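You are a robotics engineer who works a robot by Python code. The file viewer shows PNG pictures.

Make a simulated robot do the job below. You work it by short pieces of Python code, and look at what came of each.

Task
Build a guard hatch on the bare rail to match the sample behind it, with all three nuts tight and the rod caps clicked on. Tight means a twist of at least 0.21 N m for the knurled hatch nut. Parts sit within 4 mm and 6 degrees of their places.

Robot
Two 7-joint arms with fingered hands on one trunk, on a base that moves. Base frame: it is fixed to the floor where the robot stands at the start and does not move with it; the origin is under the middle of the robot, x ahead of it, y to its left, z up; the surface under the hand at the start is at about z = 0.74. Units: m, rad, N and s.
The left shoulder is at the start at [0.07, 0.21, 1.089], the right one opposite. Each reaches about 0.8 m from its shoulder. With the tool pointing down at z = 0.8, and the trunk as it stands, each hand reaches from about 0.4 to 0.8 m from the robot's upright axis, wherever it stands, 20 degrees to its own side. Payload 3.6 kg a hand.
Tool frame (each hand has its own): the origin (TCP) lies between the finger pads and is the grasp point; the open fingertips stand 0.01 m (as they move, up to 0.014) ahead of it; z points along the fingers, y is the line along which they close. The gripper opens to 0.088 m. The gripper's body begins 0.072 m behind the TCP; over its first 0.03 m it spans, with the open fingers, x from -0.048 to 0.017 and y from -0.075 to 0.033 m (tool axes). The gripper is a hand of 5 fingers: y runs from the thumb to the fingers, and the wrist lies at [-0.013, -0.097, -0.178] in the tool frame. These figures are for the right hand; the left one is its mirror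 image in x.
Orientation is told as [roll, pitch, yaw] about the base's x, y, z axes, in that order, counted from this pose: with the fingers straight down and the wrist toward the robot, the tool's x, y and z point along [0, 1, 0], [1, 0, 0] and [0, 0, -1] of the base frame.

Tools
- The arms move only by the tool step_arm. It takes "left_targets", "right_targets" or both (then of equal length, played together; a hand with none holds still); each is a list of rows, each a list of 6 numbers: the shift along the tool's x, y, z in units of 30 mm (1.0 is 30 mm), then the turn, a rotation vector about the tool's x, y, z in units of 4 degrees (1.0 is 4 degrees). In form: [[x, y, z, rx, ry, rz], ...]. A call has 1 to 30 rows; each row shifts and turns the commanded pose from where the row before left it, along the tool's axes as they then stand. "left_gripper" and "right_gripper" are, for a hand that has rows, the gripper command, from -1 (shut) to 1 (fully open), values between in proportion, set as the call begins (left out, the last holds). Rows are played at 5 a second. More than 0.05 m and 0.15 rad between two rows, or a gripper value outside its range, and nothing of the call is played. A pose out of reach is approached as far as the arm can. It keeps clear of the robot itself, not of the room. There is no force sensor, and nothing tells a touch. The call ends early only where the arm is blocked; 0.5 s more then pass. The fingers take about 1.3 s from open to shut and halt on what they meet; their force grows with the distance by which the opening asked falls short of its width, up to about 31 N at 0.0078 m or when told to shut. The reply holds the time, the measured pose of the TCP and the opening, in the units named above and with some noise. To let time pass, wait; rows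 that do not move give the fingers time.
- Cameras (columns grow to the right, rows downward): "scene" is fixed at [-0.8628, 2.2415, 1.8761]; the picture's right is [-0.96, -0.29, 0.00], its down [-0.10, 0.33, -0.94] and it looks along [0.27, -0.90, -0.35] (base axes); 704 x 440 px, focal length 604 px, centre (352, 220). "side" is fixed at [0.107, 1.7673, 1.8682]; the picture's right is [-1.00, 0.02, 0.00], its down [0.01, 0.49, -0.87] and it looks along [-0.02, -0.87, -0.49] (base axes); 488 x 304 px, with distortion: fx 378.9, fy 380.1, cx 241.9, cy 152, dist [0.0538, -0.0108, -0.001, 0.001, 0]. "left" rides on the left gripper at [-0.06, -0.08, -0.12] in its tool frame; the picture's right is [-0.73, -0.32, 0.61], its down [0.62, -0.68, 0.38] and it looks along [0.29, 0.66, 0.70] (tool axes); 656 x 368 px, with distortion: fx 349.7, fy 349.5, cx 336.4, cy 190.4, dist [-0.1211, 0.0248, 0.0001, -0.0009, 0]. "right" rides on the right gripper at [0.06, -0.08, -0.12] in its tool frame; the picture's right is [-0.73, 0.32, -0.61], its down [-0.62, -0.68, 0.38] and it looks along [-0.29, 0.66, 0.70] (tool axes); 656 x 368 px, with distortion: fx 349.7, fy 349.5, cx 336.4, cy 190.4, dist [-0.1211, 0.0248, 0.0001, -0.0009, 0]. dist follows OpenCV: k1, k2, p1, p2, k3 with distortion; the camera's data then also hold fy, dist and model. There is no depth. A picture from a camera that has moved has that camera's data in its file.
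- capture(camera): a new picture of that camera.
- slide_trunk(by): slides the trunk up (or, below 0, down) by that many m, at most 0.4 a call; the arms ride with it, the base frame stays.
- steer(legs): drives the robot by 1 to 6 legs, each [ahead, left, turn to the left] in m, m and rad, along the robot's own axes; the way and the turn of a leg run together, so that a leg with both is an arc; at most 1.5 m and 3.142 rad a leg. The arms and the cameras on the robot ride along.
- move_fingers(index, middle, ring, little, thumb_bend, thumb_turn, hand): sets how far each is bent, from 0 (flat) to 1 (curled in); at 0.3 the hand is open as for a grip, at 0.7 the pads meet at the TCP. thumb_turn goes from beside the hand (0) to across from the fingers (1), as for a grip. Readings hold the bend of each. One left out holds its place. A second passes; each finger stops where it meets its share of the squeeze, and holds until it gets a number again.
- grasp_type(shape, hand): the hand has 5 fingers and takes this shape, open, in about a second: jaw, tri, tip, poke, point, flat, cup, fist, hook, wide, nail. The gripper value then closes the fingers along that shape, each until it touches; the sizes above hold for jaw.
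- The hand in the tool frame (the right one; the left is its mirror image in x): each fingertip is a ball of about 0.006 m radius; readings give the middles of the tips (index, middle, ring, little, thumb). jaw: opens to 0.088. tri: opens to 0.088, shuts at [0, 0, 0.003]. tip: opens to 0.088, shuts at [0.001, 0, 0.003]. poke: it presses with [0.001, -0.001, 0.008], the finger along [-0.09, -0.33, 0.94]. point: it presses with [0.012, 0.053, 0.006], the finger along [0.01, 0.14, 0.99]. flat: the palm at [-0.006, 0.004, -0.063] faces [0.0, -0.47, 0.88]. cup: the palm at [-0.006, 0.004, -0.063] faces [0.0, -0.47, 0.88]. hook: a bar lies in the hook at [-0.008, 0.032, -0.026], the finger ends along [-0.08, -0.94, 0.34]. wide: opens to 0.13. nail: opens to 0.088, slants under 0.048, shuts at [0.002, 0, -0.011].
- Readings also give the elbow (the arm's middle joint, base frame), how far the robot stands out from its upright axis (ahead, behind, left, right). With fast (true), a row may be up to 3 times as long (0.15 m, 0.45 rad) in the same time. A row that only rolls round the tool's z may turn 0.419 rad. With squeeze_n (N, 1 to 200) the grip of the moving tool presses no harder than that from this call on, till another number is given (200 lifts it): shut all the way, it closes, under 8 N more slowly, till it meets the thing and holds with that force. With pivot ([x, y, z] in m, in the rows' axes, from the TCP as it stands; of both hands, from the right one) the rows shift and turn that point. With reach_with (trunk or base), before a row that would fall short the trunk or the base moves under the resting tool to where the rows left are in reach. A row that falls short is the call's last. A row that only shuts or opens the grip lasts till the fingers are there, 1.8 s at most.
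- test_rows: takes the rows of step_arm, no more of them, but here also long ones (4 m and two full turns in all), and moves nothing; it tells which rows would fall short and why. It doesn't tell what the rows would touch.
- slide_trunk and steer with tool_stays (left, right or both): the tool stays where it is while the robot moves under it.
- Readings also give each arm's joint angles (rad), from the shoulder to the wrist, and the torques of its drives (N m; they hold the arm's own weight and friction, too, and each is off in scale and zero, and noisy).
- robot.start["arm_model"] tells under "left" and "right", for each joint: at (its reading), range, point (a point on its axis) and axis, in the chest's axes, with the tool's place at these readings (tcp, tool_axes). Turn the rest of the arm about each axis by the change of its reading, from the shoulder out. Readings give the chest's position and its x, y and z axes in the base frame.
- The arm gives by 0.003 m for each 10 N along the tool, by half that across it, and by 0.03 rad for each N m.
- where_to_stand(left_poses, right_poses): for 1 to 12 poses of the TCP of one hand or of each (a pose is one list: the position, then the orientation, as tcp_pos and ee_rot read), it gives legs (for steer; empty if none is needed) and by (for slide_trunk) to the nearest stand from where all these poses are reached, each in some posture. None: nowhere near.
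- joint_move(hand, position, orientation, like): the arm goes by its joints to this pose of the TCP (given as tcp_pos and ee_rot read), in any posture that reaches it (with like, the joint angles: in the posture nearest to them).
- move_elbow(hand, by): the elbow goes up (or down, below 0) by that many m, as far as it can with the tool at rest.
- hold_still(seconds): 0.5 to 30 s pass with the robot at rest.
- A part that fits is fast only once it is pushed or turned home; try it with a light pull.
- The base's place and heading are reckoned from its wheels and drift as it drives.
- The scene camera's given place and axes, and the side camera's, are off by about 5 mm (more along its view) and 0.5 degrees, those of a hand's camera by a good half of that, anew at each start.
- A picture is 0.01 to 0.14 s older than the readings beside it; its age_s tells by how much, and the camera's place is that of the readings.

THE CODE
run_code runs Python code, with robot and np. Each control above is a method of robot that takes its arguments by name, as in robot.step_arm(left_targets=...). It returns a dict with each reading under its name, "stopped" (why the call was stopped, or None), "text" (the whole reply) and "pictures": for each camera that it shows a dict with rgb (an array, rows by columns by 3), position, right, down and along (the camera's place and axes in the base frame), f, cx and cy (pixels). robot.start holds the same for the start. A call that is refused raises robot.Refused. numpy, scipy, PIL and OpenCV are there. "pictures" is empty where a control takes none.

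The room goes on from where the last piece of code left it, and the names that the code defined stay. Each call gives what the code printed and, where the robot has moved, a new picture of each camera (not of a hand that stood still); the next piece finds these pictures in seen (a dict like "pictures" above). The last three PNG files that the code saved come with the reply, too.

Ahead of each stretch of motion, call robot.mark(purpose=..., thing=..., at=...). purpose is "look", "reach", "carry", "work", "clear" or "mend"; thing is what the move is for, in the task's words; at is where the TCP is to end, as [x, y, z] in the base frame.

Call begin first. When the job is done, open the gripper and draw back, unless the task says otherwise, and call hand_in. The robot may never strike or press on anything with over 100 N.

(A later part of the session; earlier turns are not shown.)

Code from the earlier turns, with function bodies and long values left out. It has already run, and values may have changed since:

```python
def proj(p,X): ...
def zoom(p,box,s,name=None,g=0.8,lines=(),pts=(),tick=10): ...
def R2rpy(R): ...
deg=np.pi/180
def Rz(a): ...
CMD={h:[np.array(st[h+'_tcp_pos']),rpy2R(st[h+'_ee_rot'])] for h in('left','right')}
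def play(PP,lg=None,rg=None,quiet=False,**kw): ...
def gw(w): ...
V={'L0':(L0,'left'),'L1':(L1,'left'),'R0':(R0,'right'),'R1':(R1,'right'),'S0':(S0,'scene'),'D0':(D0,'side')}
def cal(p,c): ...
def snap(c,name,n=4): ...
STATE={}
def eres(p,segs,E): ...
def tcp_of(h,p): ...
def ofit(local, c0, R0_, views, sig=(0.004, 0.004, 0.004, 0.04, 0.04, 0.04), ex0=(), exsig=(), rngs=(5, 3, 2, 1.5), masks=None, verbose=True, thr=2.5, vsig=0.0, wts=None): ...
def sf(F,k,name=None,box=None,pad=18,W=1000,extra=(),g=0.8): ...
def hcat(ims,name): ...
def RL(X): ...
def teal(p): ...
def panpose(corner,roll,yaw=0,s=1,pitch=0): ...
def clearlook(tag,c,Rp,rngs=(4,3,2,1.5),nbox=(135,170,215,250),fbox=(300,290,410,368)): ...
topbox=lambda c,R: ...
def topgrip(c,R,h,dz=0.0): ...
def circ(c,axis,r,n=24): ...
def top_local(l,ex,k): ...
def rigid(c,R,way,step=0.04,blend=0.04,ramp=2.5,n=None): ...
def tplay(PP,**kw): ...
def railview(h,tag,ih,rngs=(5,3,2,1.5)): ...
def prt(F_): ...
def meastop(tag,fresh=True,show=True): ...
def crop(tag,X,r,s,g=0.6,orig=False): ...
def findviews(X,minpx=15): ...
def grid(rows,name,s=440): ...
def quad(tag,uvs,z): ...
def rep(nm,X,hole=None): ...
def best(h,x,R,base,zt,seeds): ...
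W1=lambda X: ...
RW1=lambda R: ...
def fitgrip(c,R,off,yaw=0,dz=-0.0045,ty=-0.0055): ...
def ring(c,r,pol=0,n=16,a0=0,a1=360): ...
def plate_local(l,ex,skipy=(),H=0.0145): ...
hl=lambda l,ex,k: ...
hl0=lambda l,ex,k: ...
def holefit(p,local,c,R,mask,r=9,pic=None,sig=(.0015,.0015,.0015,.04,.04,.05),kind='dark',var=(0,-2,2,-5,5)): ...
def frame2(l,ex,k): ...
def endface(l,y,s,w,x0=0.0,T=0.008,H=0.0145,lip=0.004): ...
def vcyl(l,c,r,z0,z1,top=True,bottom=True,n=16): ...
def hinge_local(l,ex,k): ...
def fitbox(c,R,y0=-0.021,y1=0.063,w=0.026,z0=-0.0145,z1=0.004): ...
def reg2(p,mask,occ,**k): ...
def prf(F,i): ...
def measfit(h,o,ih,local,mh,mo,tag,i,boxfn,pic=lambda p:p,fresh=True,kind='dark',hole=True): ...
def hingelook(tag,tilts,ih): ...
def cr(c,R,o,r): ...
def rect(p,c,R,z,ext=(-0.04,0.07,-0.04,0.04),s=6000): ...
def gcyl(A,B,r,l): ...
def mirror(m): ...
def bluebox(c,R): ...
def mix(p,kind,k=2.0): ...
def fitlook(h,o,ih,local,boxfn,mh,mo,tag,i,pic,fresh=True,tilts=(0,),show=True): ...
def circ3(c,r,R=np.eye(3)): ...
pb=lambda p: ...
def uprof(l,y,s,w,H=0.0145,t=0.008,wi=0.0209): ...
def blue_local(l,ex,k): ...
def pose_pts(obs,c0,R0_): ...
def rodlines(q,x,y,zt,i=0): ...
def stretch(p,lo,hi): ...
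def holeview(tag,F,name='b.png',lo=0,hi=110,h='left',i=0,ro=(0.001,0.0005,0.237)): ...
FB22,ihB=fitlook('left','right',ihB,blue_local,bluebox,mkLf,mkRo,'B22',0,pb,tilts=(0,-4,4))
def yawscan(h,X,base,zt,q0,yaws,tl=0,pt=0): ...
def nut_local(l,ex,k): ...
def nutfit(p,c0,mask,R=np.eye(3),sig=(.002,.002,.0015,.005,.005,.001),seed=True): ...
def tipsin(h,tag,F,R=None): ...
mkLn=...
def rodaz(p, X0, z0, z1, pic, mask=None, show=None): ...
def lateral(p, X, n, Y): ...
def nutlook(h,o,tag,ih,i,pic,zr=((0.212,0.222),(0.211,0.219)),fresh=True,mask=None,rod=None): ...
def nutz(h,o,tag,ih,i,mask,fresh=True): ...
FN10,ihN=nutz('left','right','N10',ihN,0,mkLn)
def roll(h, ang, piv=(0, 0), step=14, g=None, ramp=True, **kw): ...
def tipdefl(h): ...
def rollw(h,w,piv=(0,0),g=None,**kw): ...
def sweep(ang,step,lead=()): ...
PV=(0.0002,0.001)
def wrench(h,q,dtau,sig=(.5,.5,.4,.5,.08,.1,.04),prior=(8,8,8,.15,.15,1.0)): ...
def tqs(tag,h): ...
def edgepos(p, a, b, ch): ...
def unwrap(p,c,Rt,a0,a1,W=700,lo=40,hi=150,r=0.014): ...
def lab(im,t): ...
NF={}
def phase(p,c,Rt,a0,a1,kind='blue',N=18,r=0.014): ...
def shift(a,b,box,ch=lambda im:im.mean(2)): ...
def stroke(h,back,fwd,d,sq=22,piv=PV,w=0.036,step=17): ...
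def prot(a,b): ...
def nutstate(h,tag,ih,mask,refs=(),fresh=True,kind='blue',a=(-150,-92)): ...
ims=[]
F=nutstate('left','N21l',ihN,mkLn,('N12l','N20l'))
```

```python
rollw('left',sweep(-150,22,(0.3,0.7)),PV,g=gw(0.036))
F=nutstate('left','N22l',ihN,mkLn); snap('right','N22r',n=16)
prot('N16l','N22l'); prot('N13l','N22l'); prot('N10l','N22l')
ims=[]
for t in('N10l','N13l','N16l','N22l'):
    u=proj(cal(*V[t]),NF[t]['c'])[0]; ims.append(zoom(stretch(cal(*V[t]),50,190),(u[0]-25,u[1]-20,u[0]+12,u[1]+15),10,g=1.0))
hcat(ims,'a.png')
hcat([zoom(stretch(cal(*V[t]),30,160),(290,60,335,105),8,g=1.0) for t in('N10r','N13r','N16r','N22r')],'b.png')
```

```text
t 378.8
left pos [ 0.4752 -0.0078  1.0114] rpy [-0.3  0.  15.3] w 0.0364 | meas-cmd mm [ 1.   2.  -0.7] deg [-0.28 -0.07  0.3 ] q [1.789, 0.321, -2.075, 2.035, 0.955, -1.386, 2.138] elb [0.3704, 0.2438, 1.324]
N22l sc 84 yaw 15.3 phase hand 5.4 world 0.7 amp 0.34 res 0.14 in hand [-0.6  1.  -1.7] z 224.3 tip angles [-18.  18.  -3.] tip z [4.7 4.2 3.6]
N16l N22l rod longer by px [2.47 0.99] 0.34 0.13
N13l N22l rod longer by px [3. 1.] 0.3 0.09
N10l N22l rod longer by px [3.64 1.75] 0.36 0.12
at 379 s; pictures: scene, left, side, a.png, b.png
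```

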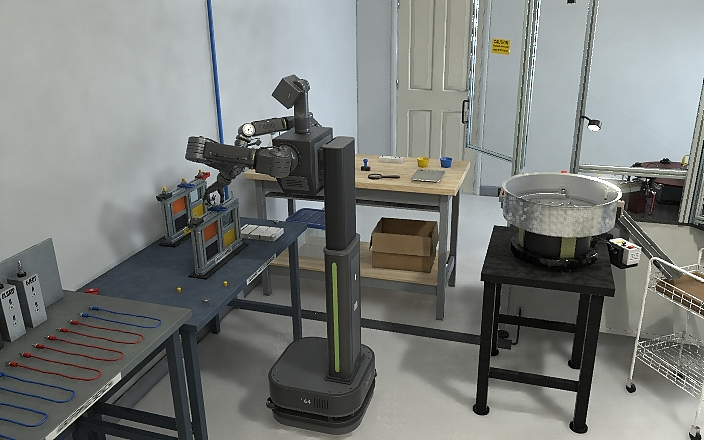

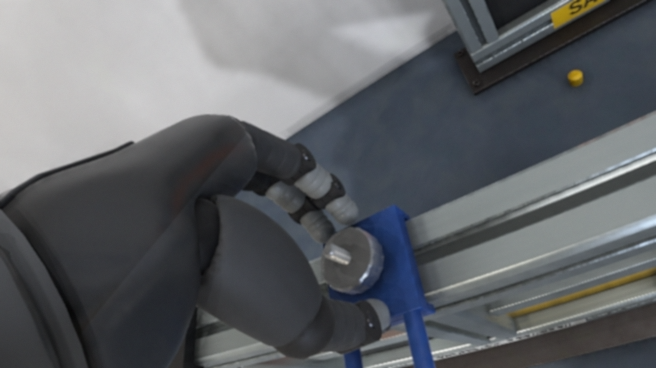

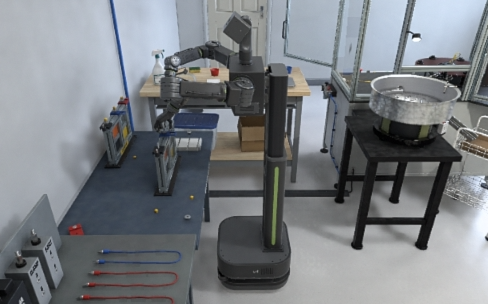

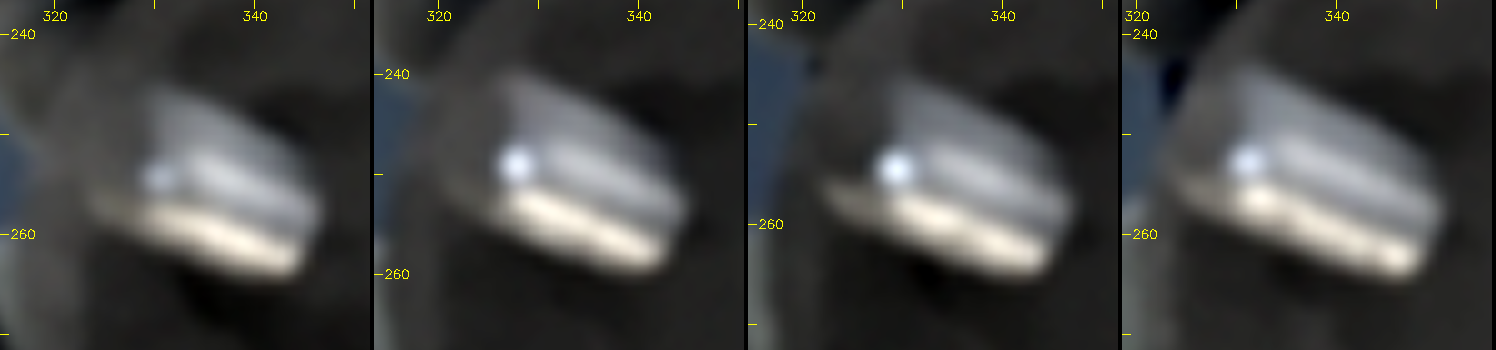

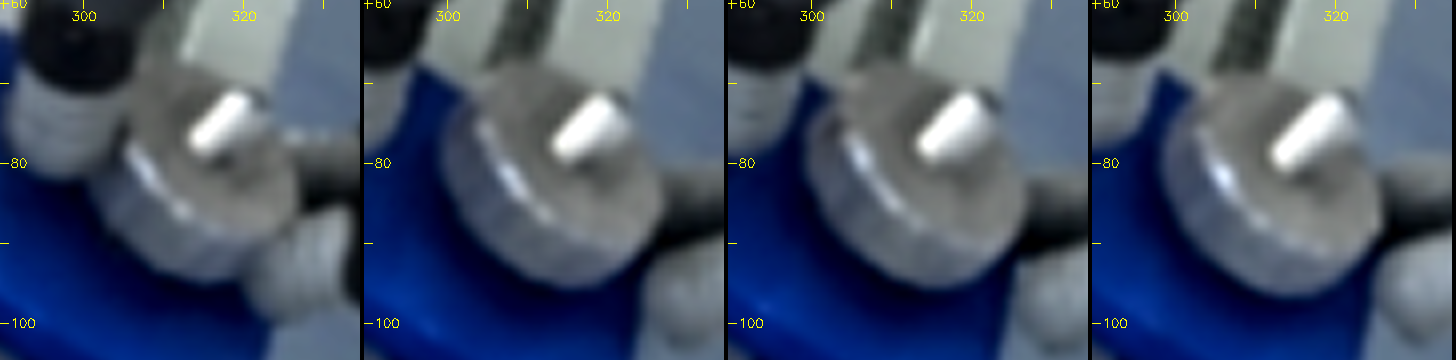

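```python
def fwd(h,ang,d,sq=20,piv=PV,step=17):
    x0,R0c=CMD[h]; d=np.array(d,float)
    play({h:[(x0+d*0.6,R0c),(x0+d,R0c)]},**{('lg' if h=='left' else 'rg'):-1},squeeze_n=sq,quiet=True)
    rollw(h,sweep(ang,step),piv); tipdefl(h)
fwd('left',143,[0,0,-0.0008])
F=nutstate('left','N23l',ihN,mkLn,('N12l','N20l')); prot('N20l','N23l')
hcat([zoom(stretch(cal(*V[t]),40,160),(290,195,395,320),4.5,g=1.0) for t in('N20l','N23l')],'a.png')
```

```text
t 383.1
left pos [ 0.4786 -0.0065  1.0111] rpy [   0.    -0.2 -127.9] w 0.0191 | meas-cmd mm [ 3.1  1.9 -0.2] deg [-0.14  0.11  0.12] q [1.559, 0.466, -1.81, 1.442, 2.258, -1.189, -1.477] elb [0.3607, 0.2796, 1.2588]
tips [[-9.3, 15.1, 3.3], [7.4, 16.8, 2.7], [0.6, -15.9, 2.0]] shear -1.5 bend [0.61, 0.61, 1.0, 1.0, 0.6, 1.0] tq [21.73, 0.35, 6.19, -0.04, 0.32, -0.15, 0.01]
N23l sc 63 yaw -128.0 phase hand 0.9 world 12.9 amp 0.32 res 0.10 in hand [ 0.   0.8 -2.2] z 222.8 tip angles [-33.  25.  -2.] tip z [5.5 4.9 4.2]
hand exerts F [1.2 1.2 5.9] M [ 0.05 -0.03 -0.04] sd [0.84 0.75 0.81 0.12 0.14 0.09]
hand exerts F [ 1.7 -1.1  0.5] M [-0.02  0.04 -0.02] sd [0.84 0.75 0.81 0.12 0.14 0.09]
N20l N23l rod longer by px [0.33 0.05] 0.23 0.17
at 383 s; pictures: scene, left, side, a.png
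```

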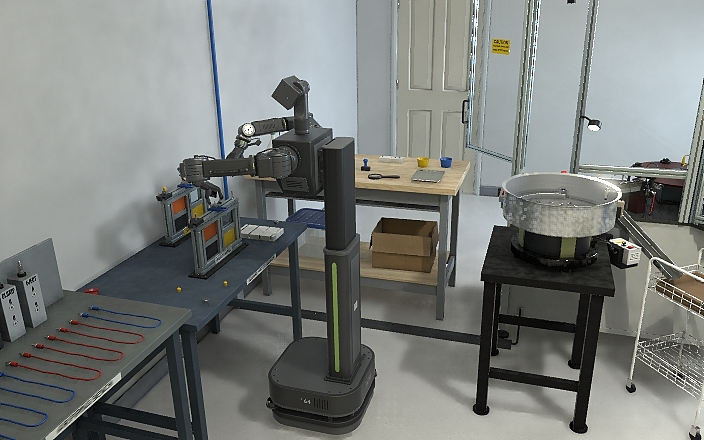

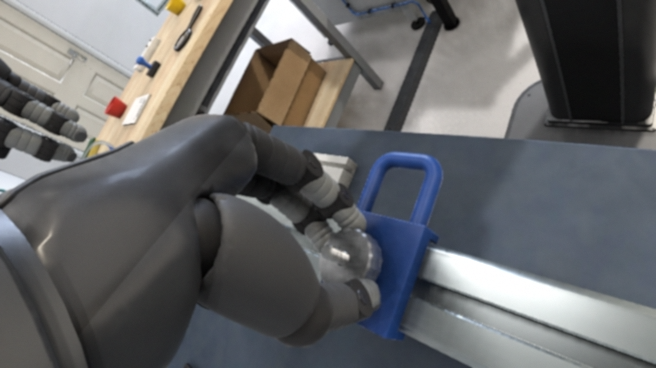

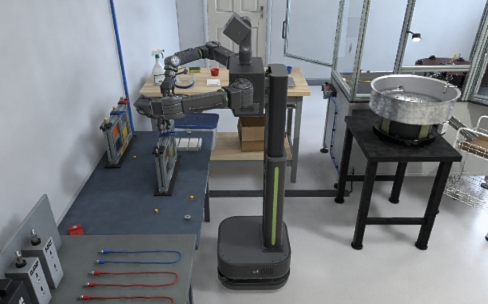

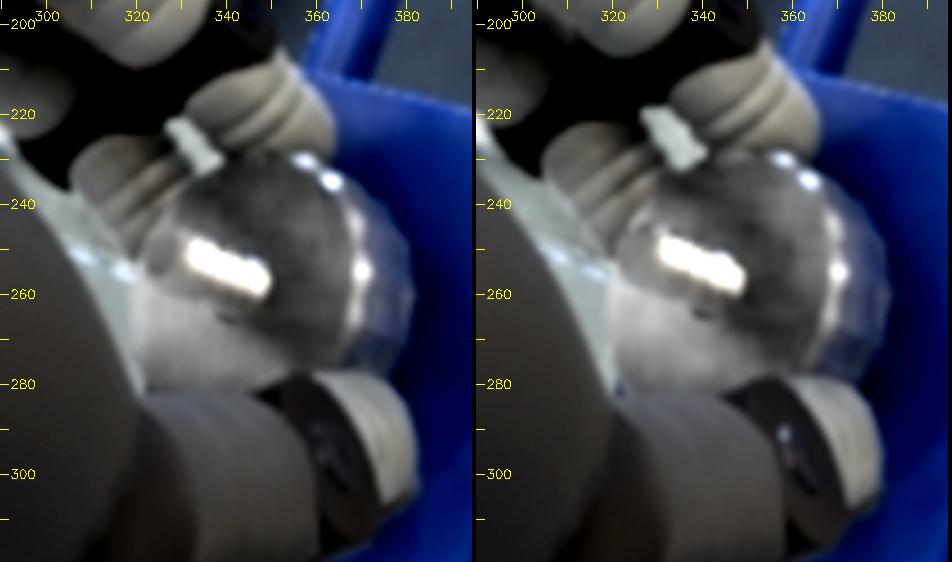

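```python
rollw('left',sweep(-140,22,(0.3,0.7)),PV,g=gw(0.036))
F=nutstate('left','N24l',ihN,mkLn); snap('right','N24r',n=16)
prot('N22l','N24l'); prot('N16l','N24l')
ims=[]
for t in('N16l','N22l','N24l'):
    u=proj(cal(*V[t]),NF[t]['c'])[0]; ims.append(zoom(stretch(cal(*V[t]),50,190),(u[0]-25,u[1]-20,u[0]+12,u[1]+15),10,g=1.0))
hcat(ims,'a.png')
hcat([zoom(stretch(cal(*V[t]),30,160),(290,60,335,105),8,g=1.0) for t in('N16r','N22r','N24r')],'b.png')
for a,b in (('N13r','N16r'),('N16r','N22r'),('N22r','N24r')): print(a,b,'nut',shift(a,b,(296,80,322,99)),'rod tip',shift(a,b,(316,68,325,76)),'plate',shift(a,b,(280,92,330,125)))
```

```text
t 385.9
left pos [ 0.4743 -0.0087  1.0091] rpy [-0.2  0.  12.1] w 0.0371 | meas-cmd mm [ 0.2  1.  -2.2] deg [-0.22 -0.05  0.09] q [1.808, 0.326, -2.096, 2.049, 0.939, -1.342, 2.107] elb [0.3674, 0.2414, 1.3258]
N24l sc 84 yaw 12.1 phase hand 0.5 world 12.5 amp 0.27 res 0.10 in hand [ 0.2  1.9 -2. ] z 222.7 tip angles [-20.  18.  -2.] tip z [5.1 5.6 3.8]
N22l N24l rod longer by px [0.45 0.29] 0.2 0.18
N16l N24l rod longer by px [3.13 1.47] 0.31 0.15
N13r N16r nut (array([0.09, 0.25]), 0.18) rod tip (array([ 0.2 , -0.23]), 0.15) plate (array([0.3 , 0.04]), 0.12)
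N16r N22r nut (array([-0.93,  1.02]), 0.2) rod tip (array([-0.21,  0.13]), 0.15) plate (array([-0.36,  0.42]), 0.19)
N22r N24r nut (array([-0.48,  0.02]), 0.2) rod tip (array([-0.23,  0.08]), 0.13) plate (array([-0.19,  0.16]), 0.16)
at 386 s; pictures: scene, left, side, a.png, b.png
```

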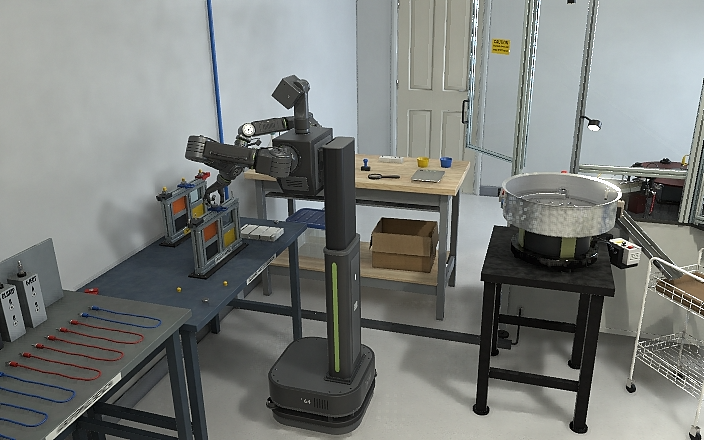

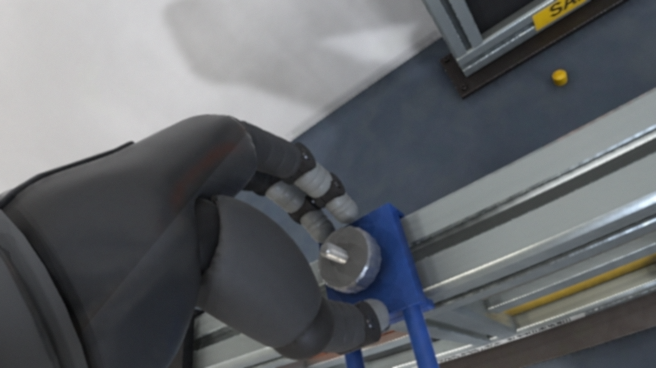

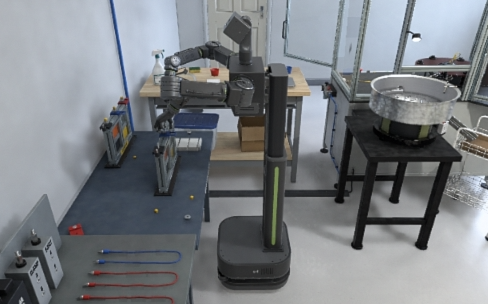

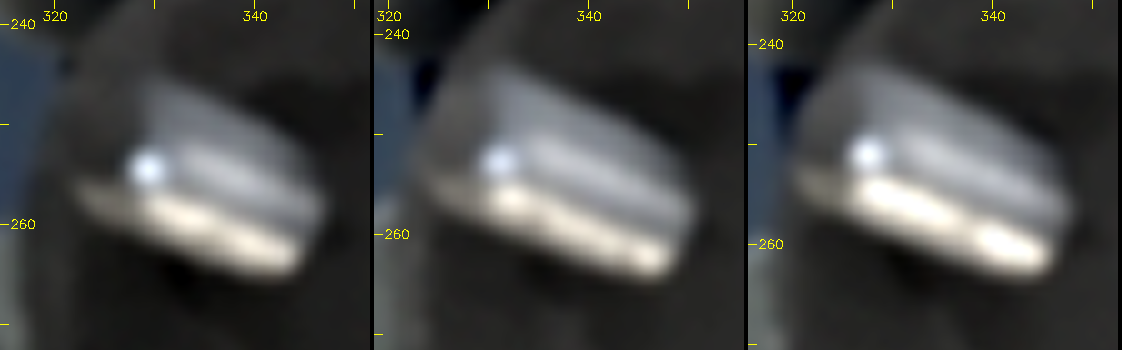

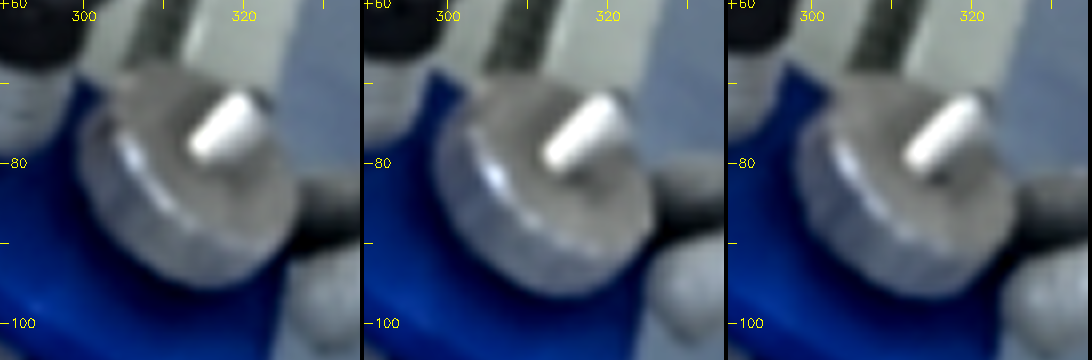

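```python
fwd('left',140,[0,0,-0.0004])
F=nutstate('left','N25l',ihN,mkLn,('N12l','N23l')); prot('N23l','N25l')
hcat([zoom(stretch(cal(*V[t]),40,160),(290,195,395,320),4.5,g=1.0) for t in('N23l','N25l')],'a.png')
```

```text
t 390.4
left pos [ 0.4775 -0.006   1.008 ] rpy [   0.3   -0.2 -128.1] w 0.0198 | meas-cmd mm [ 2.   2.4 -2.9] deg [-0.36 -0.08 -0.06] q [1.557, 0.463, -1.822, 1.44, 2.262, -1.176, -1.485] elb [0.3604, 0.2787, 1.2619]
tips [[-7.6, 16.9, 3.1], [8.5, 16.6, 2.7], [-0.7, -16.1, 2.0]] shear 1.2 bend [0.6, 0.61, 1.0, 1.0, 0.6, 1.0] tq [21.14, -0.97, 6.26, 1.26, 0.8, -0.24, 0.11]
N25l sc 63 yaw -128.0 phase hand 10.7 world 2.7 amp 0.27 res 0.09 in hand [-0.4  0.9 -2.3] z 222.2 tip angles [-24.  30.   1.] tip z [5.4 5.  4.3]
hand exerts F [-1.4 -0.8  5.8] M [ 0.1  -0.05  0.  ] sd [0.84 0.75 0.81 0.12 0.14 0.09]
hand exerts F [-2.6 -1.9 -0.1] M [ 0.05 -0.02  0.04] sd [0.84 0.75 0.81 0.12 0.14 0.09]
N23l N25l rod longer by px [1.34 1.21] 0.39 0.23
at 390 s; pictures: scene, left, side, a.png
```

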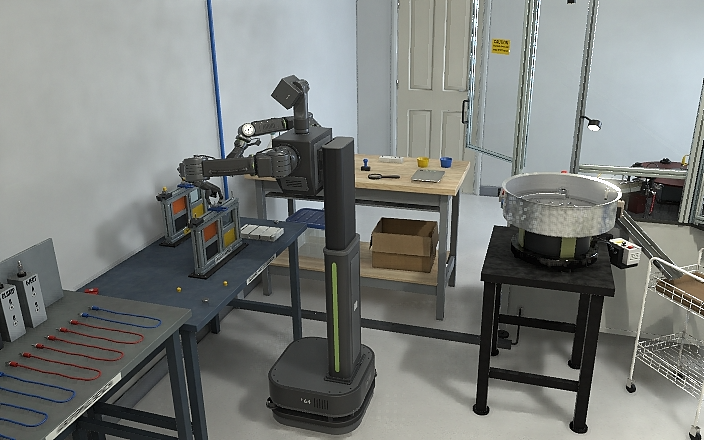

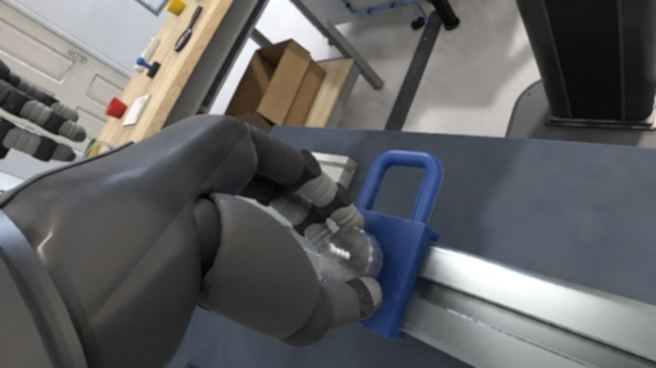

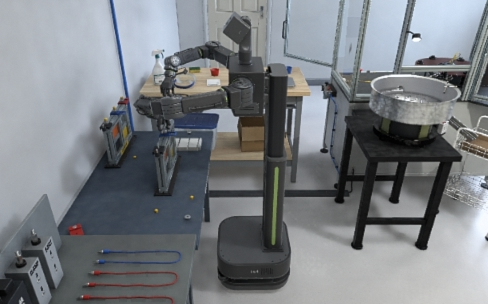

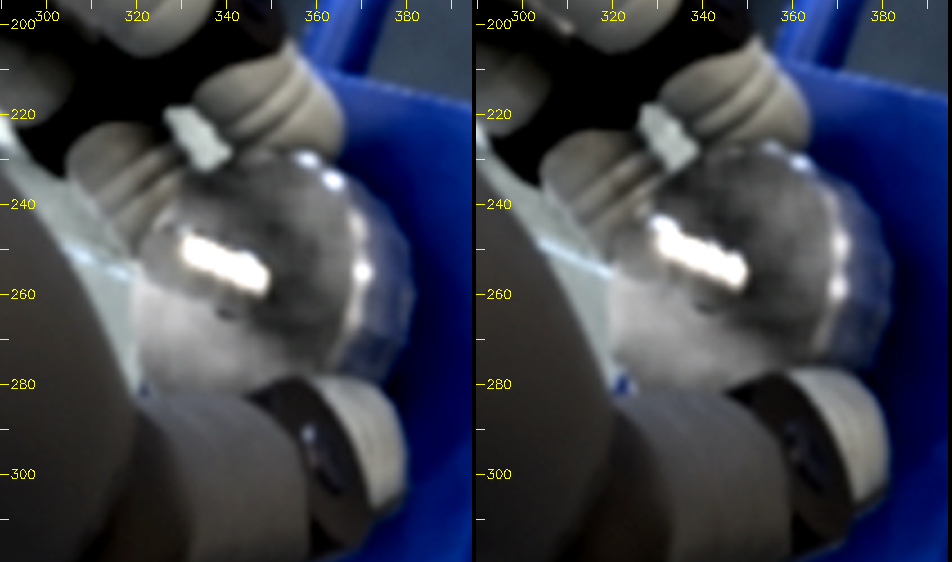

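```python
ims=[]
for t in ('N24l','N25l'):
    p=cal(*V[t]); c=NF[t]['c']; u=proj(p,c)[0]
    L=[circ3(c,0.0034)]+[(circ3(c+[0,0,z],0.0021),col) for z,col in((0.012,(255,0,0)),(0.014,(255,255,0)))]
    ims.append(zoom(stretch(p,40,150),(u[0]-28,u[1]-20,u[0]+12,u[1]+15),11,g=1.0,lines=L))
p=cal(*V['B22l']); c=FB22['c']; q=FB22['q']; u=proj(q,c)[0]
ims.append(zoom(stretch(q,40,150),(u[0]-45,u[1]-28,u[0]+12,u[1]+15),9,g=1.0,lines=[circ3(c,0.0038)]+[(circ3(c+[0,0,z],0.0021),col) for z,col in((0.0195,(255,0,0)),(0.0215,(255,255,0)))]))
hcat(ims,'a.png'); print(RL(FB22['c']))
hcat([zoom(stretch(cal(*V[t]),30,160),(290,60,335,105),10,g=1.0) for t in('N1r','N9r','N24r')],'b.png')
```

```text
[0.0006 0.0009 0.2157]
at 390 s; pictures: a.png, b.png
```

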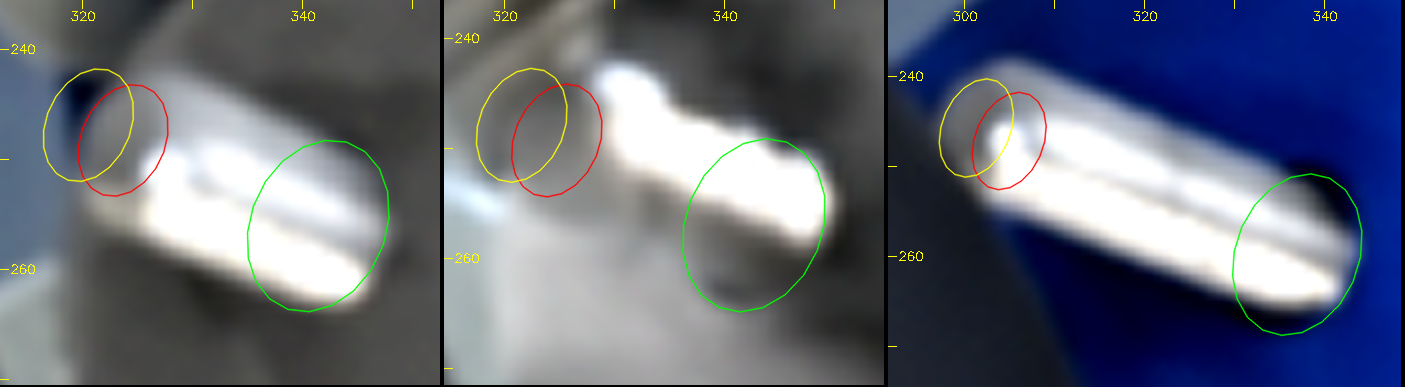

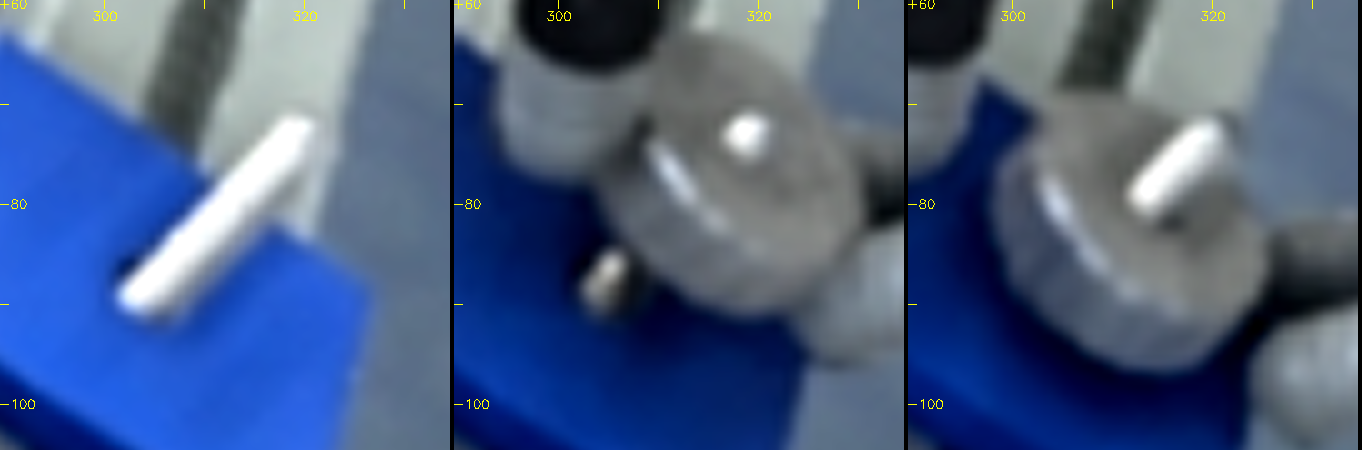

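```python
rollw('left',sweep(-140,23,(0.3,0.7)),PV,g=gw(0.036))
F=nutstate('left','N26l',ihN,mkLn); prot('N24l','N26l')
fwd('left',50,[0,0,-0.0003])
F=nutstate('left','N27l',ihN,mkLn,('N11l','N17l'))
hcat([zoom(stretch(cal(*V[t]),40,160),(290,195,395,320),4.5,g=1.0) for t in('N26l','N27l')],'a.png')
```

```text
t 393.2
left pos [ 0.4747 -0.0065  1.0098] rpy [-0.4 -0.2 12.1] w 0.0358 | meas-cmd mm [ 0.6  3.2 -1.1] deg [-0.34 -0.31  0.15] q [1.826, 0.319, -2.117, 2.051, 0.941, -1.325, 2.121] elb [0.3672, 0.2399, 1.3333]
N26l sc 88 yaw 12.2 phase hand 9.0 world 1.3 amp 0.29 res 0.11 in hand [-0.7  1.2 -2.2] z 222.4 tip angles [-17.  19.  -0.] tip z [5.4 4.7 4.6]
N24l N26l rod longer by px [0.96 0.52] 0.16 0.09
t 396.4
left pos [ 0.4755 -0.0078  1.0074] rpy [ -0.1   0.1 -37.8] w 0.0201 | meas-cmd mm [ 1.3  1.1 -3.2] deg [0.03 0.13 0.18] q [1.902, 0.527, -2.238, 2.07, 0.846, -0.654, 1.304] elb [0.3408, 0.3031, 1.3426]
tips [[-7.1, 16.6, 4.2], [8.6, 16.0, 2.3], [-0.6, -15.9, 1.9]] shear 1.3 bend [0.61, 0.61, 1.0, 1.0, 0.6, 1.0] tq [19.78, 0.37, 5.93, -1.42, -0.45, 0.0, 0.02]
N27l sc 55 yaw -38.0 phase hand 8.7 world 10.7 amp 0.31 res 0.20 in hand [ 0.8  0.2 -4. ] z 224.3 tip angles [-26.  26.   5.] tip z [8.2 6.3 5.9]
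hand exerts F [1.2 1.7 8. ] M [-0.05  0.01  0.04] sd [1.09 1.05 1.32 0.13 0.14 0.09]
hand exerts F [ 1.7 -2.7  0.1] M [ 0.07 -0.02  0.03] sd [1.09 1.05 1.32 0.13 0.14 0.09]
at 396 s; pictures: scene, left, side, a.png
```

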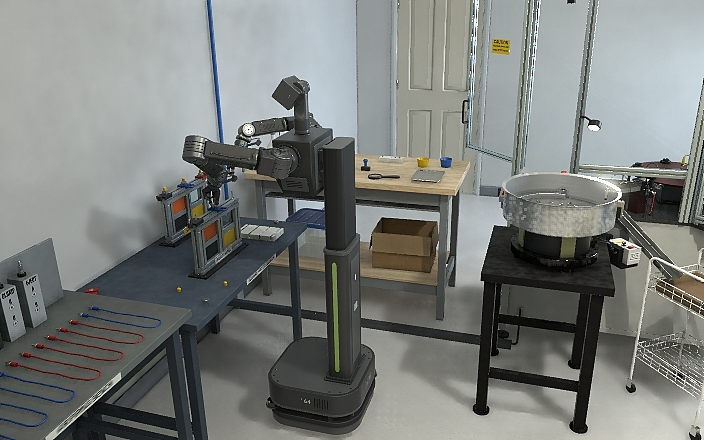

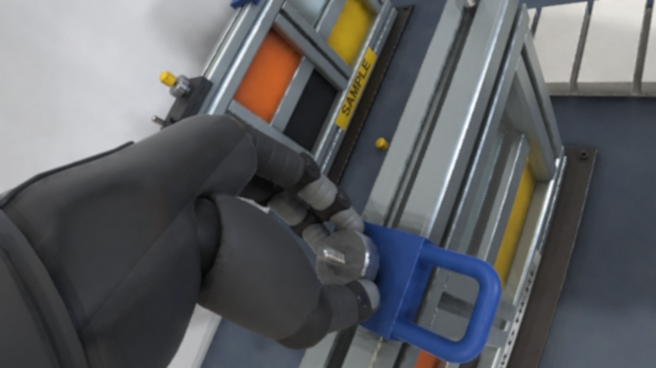

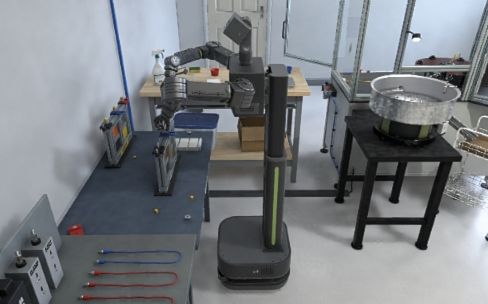

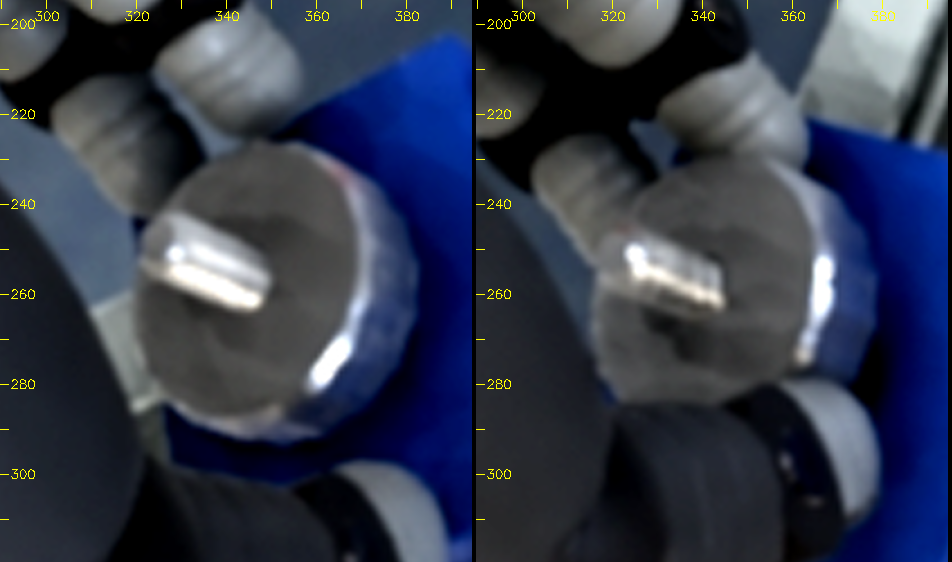

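```python
rollw('left',sweep(90,17),PV); tipdefl('left')
F=nutstate('left','N28l',ihN,mkLn,('N12l','N25l'))
pS=cal(*V['N27l']); hcat([zoom(stretch(cal(*V['N28l']),40,160),(290,195,395,320),4.5,g=1.0),zoom(pS,(150,55,215,115),9),zoom(cal(*V['N11l']),(175,10,245,65),9)],'a.png')
```

```text
t 398.3
left pos [ 0.4758 -0.0056  1.0082] rpy [   0.1   -0.1 -127.8] w 0.0201 | meas-cmd mm [ 0.3  2.8 -2.4] deg [-0.12 -0.06  0.23] q [1.539, 0.468, -1.808, 1.442, 2.243, -1.176, -1.478] elb [0.3577, 0.2835, 1.2572]
tips [[-8.2, 15.6, 3.3], [7.8, 17.1, 2.9], [2.0, -16.1, 2.0]] shear -2.2 bend [0.61, 0.61, 1.0, 1.0, 0.6, 1.0] tq [20.88, 0.37, 6.45, -0.56, 0.23, -0.02, -0.03]
N28l sc 59 yaw -127.9 phase hand 6.5 world 18.7 amp 0.28 res 0.08 in hand [ 1.4  1.4 -2.3] z 220.6 tip angles [-34.  22.  -2.] tip z [5.6 5.2 4.3]
hand exerts F [1.9 0.8 4.9] M [ 0.02  0.01 -0.05] sd [0.83 0.75 0.81 0.12 0.14 0.09]
hand exerts F [ 3.2  1.5 -1. ] M [-0.09  0.06 -0.05] sd [0.83 0.75 0.81 0.12 0.14 0.09]
at 398 s; pictures: scene, left, side, a.png
```

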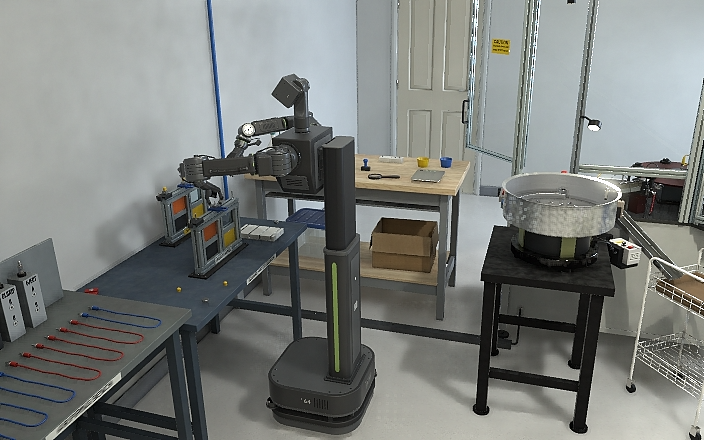

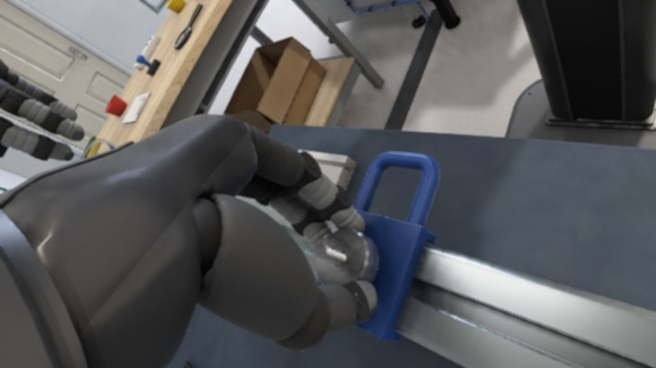

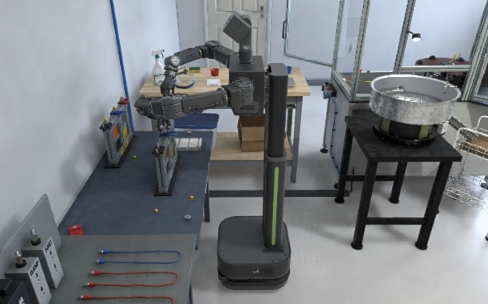

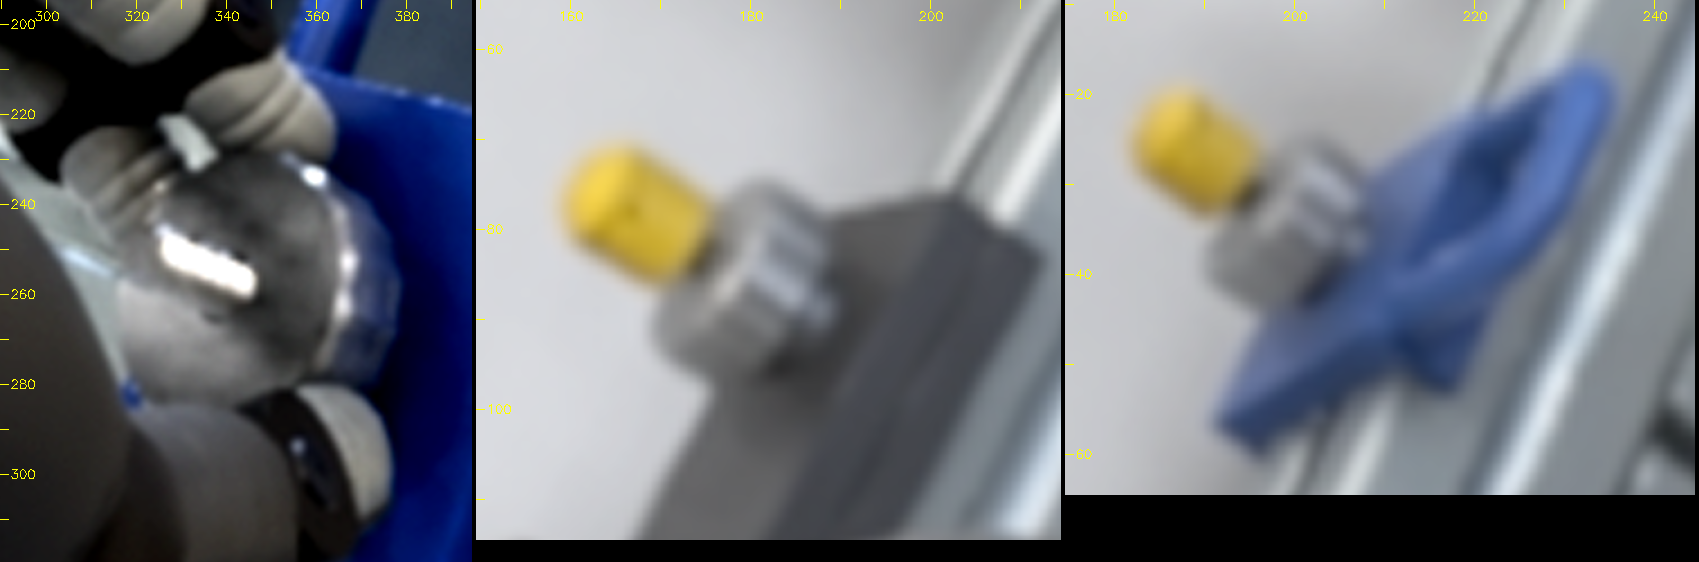

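```python
def stroke2(h,ang,d,tagb,tagf,refs,sq=20,piv=PV,kind='blue',mask=None,a=(-150,-92),ih=None):
    rollw(h,sweep(-ang,23.5,(0.5,)),piv,g=gw(0.036))
    nutstate(h,tagb,ih,mask,kind=kind,a=a)
    x0,R0c=CMD[h]
    if np.linalg.norm(d)>0: play({h:[(x0+np.array(d),R0c)]},**{('lg' if h=='left' else 'rg'):-1},squeeze_n=sq,quiet=True); rollw(h,sweep(ang,22),piv)
    else: rollw(h,sweep(ang,22,(0.3,0.3,0.4)),piv,g=-1,squeeze_n=sq)
    tipdefl(h); return nutstate(h,tagf,ih,mask,refs,kind=kind,a=a)
F=stroke2('left',140,[0,0,0],'N29l','N30l',('N12l','N28l'),mask=mkLn,ih=ihN); prot('N26l','N29l')
hcat([zoom(stretch(cal(*V[t]),40,160),(290,195,395,320),4.5,g=1.0) for t in('N29l','N30l')],'a.png')
```

```text
t 400.8
left pos [ 0.4751 -0.0069  1.0103] rpy [-0.2  0.1 11.9] w 0.0351 | meas-cmd mm [ 1.   2.8 -0.3] deg [-0.25  0.06 -0.08] q [1.785, 0.339, -2.086, 2.044, 0.922, -1.346, 2.093] elb [0.3639, 0.2476, 1.3234]
N29l sc 81 yaw 11.9 phase hand 1.8 world 13.7 amp 0.32 res 0.15 in hand [-0.5  0.4 -1.5] z 223.2 tip angles [-13.  19.   1.] tip z [4.4 4.9 4.9]
t 403.7
left pos [ 0.4764 -0.0051  1.0095] rpy [   0.1   -0.3 -127.7] w 0.0188 | meas-cmd mm [ 0.9  3.3 -1.1] deg [-0.26  0.13  0.35] q [1.56, 0.463, -1.836, 1.44, 2.271, -1.164, -1.489] elb [0.3599, 0.2801, 1.2649]
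tips [[-7.0, 17.7, 3.2], [6.8, 17.0, 2.7], [-0.9, -15.1, 1.8]] shear 0.8 bend [0.6, 0.6, 1.0, 1.0, 0.61, 1.0] tq [23.37, -0.26, 7.13, 0.13, 0.42, 0.39, -0.03]
N30l sc 62 yaw -127.7 phase hand 9.9 world 2.2 amp 0.39 res 0.26 in hand [ 0.2  0.  -3.3] z 224.2 tip angles [-22.  21.   4.] tip z [6.5 6.  5.1]
hand exerts F [ 2.9 -0.8  7.7] M [ 0.11 -0.08 -0.02] sd [0.83 0.75 0.81 0.12 0.14 0.09]
hand exerts F [ 1.  -1.5  2.8] M [ 0.09 -0.09  0.03] sd [0.83 0.75 0.81 0.12 0.14 0.09]
N26l N29l rod longer by px [ 0.31 -0.24] 0.19 0.09
at 404 s; pictures: scene, side, a.png
```

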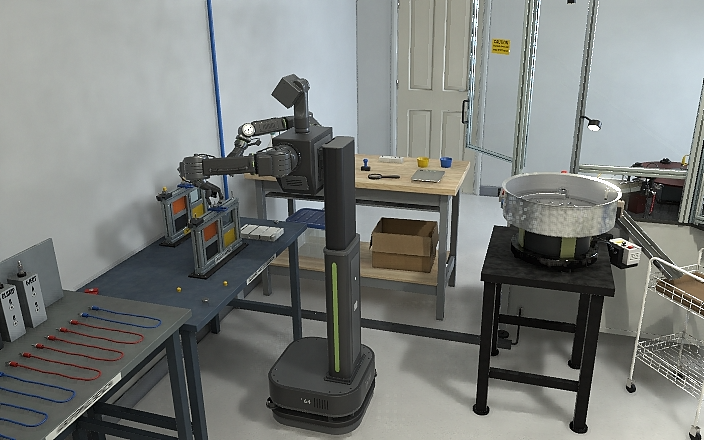

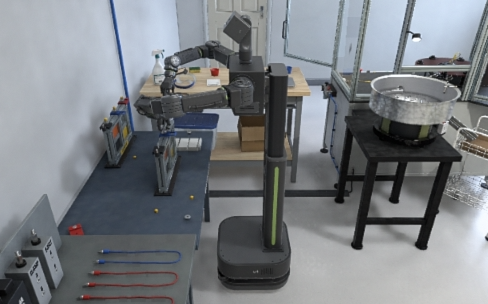

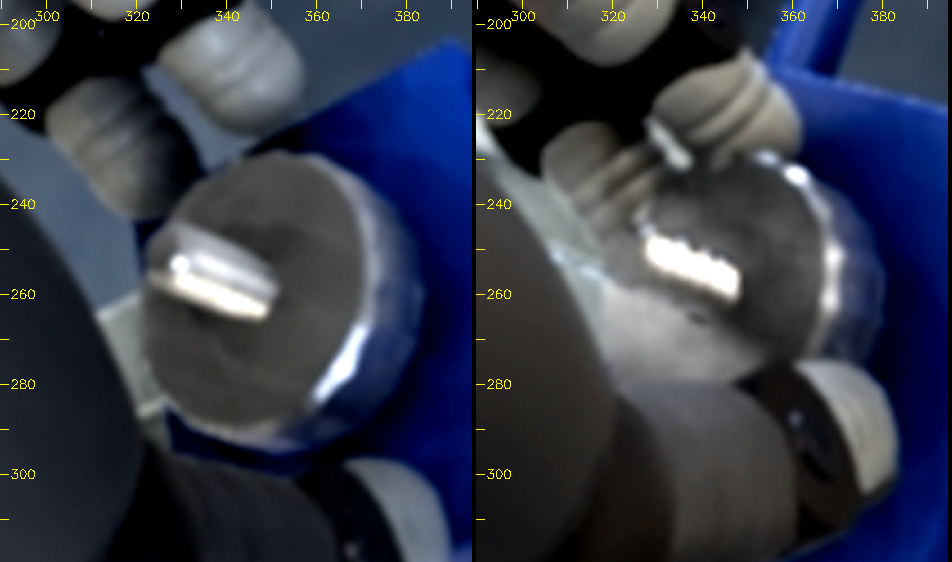

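```python
F=stroke2('left',140,[0,0,-0.0008],'N31l','N32l',('N12l','N28l'),mask=mkLn,ih=ihN); prot('N29l','N31l'); prot('N26l','N31l'); prot('N10l','N31l')
hcat([zoom(stretch(cal(*V[t]),40,160),(290,195,395,320),4.5,g=1.0) for t in('N31l','N32l')],'a.png')
```

```text
t 406.3
left pos [ 0.477  -0.0077  1.0089] rpy [-0.2  0.1 12.3] w 0.0355 | meas-cmd mm [ 2.9  2.  -1.7] deg [-0.18  0.02  0.26] q [1.796, 0.323, -2.101, 2.039, 0.927, -1.337, 2.108] elb [0.3667, 0.2457, 1.3292]
N31l sc 89 yaw 12.2 phase hand 5.7 world 17.8 amp 0.33 res 0.13 in hand [ 0.7  0.1 -1.8] z 222.5 tip angles [-17.  14.   1.] tip z [5.5 4.8 5.2]
t 409.9
left pos [ 0.4732 -0.0048  1.0087] rpy [  -0.2   -0.9 -127.8] w 0.017 | meas-cmd mm [-2.3  3.6 -1.1] deg [-0.57  0.66  0.23] q [1.545, 0.468, -1.817, 1.44, 2.264, -1.176, -1.484] elb [0.3611, 0.2809, 1.2611]
tips [[-8.1, 12.4, 2.7], [7.1, 16.0, 3.1], [-5.7, -12.7, 2.2]] shear 5.2 bend [0.65, 0.61, 1.0, 1.0, 0.62, 0.98] tq [25.9, -0.15, 8.29, -2.73, -0.1, 1.12, -0.37]
code246:7: RuntimeWarning: invalid value encountered in divide
  e=(g*z[:,None]).sum(0)/g.sum(0); u=(a-a.mean())
N32l sc 20 yaw -127.8 phase hand nan world nan amp nan res nan in hand [-1.7  1.  -2.3] z 221.0 tip angles [-29.  30.  16.] tip z [5.  5.4 4.5]
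hand exerts F [ 9.3 -1.2  9.6] M [ 0.12  0.   -0.28] sd [0.84 0.75 0.81 0.12 0.14 0.09]
hand exerts F [ 7.3 -1.9  4.7] M [ 0.1  -0.   -0.22] sd [0.84 0.75 0.81 0.12 0.14 0.09]
N29l N31l rod longer by px [0.79 0.11] 0.18 0.15
N26l N31l rod longer by px [ 2.59 -0.36] 0.67 0.88
N10l N31l rod longer by px [6.37 2.42] 0.46 0.15
at 410 s; pictures: scene, left, side, a.png
```

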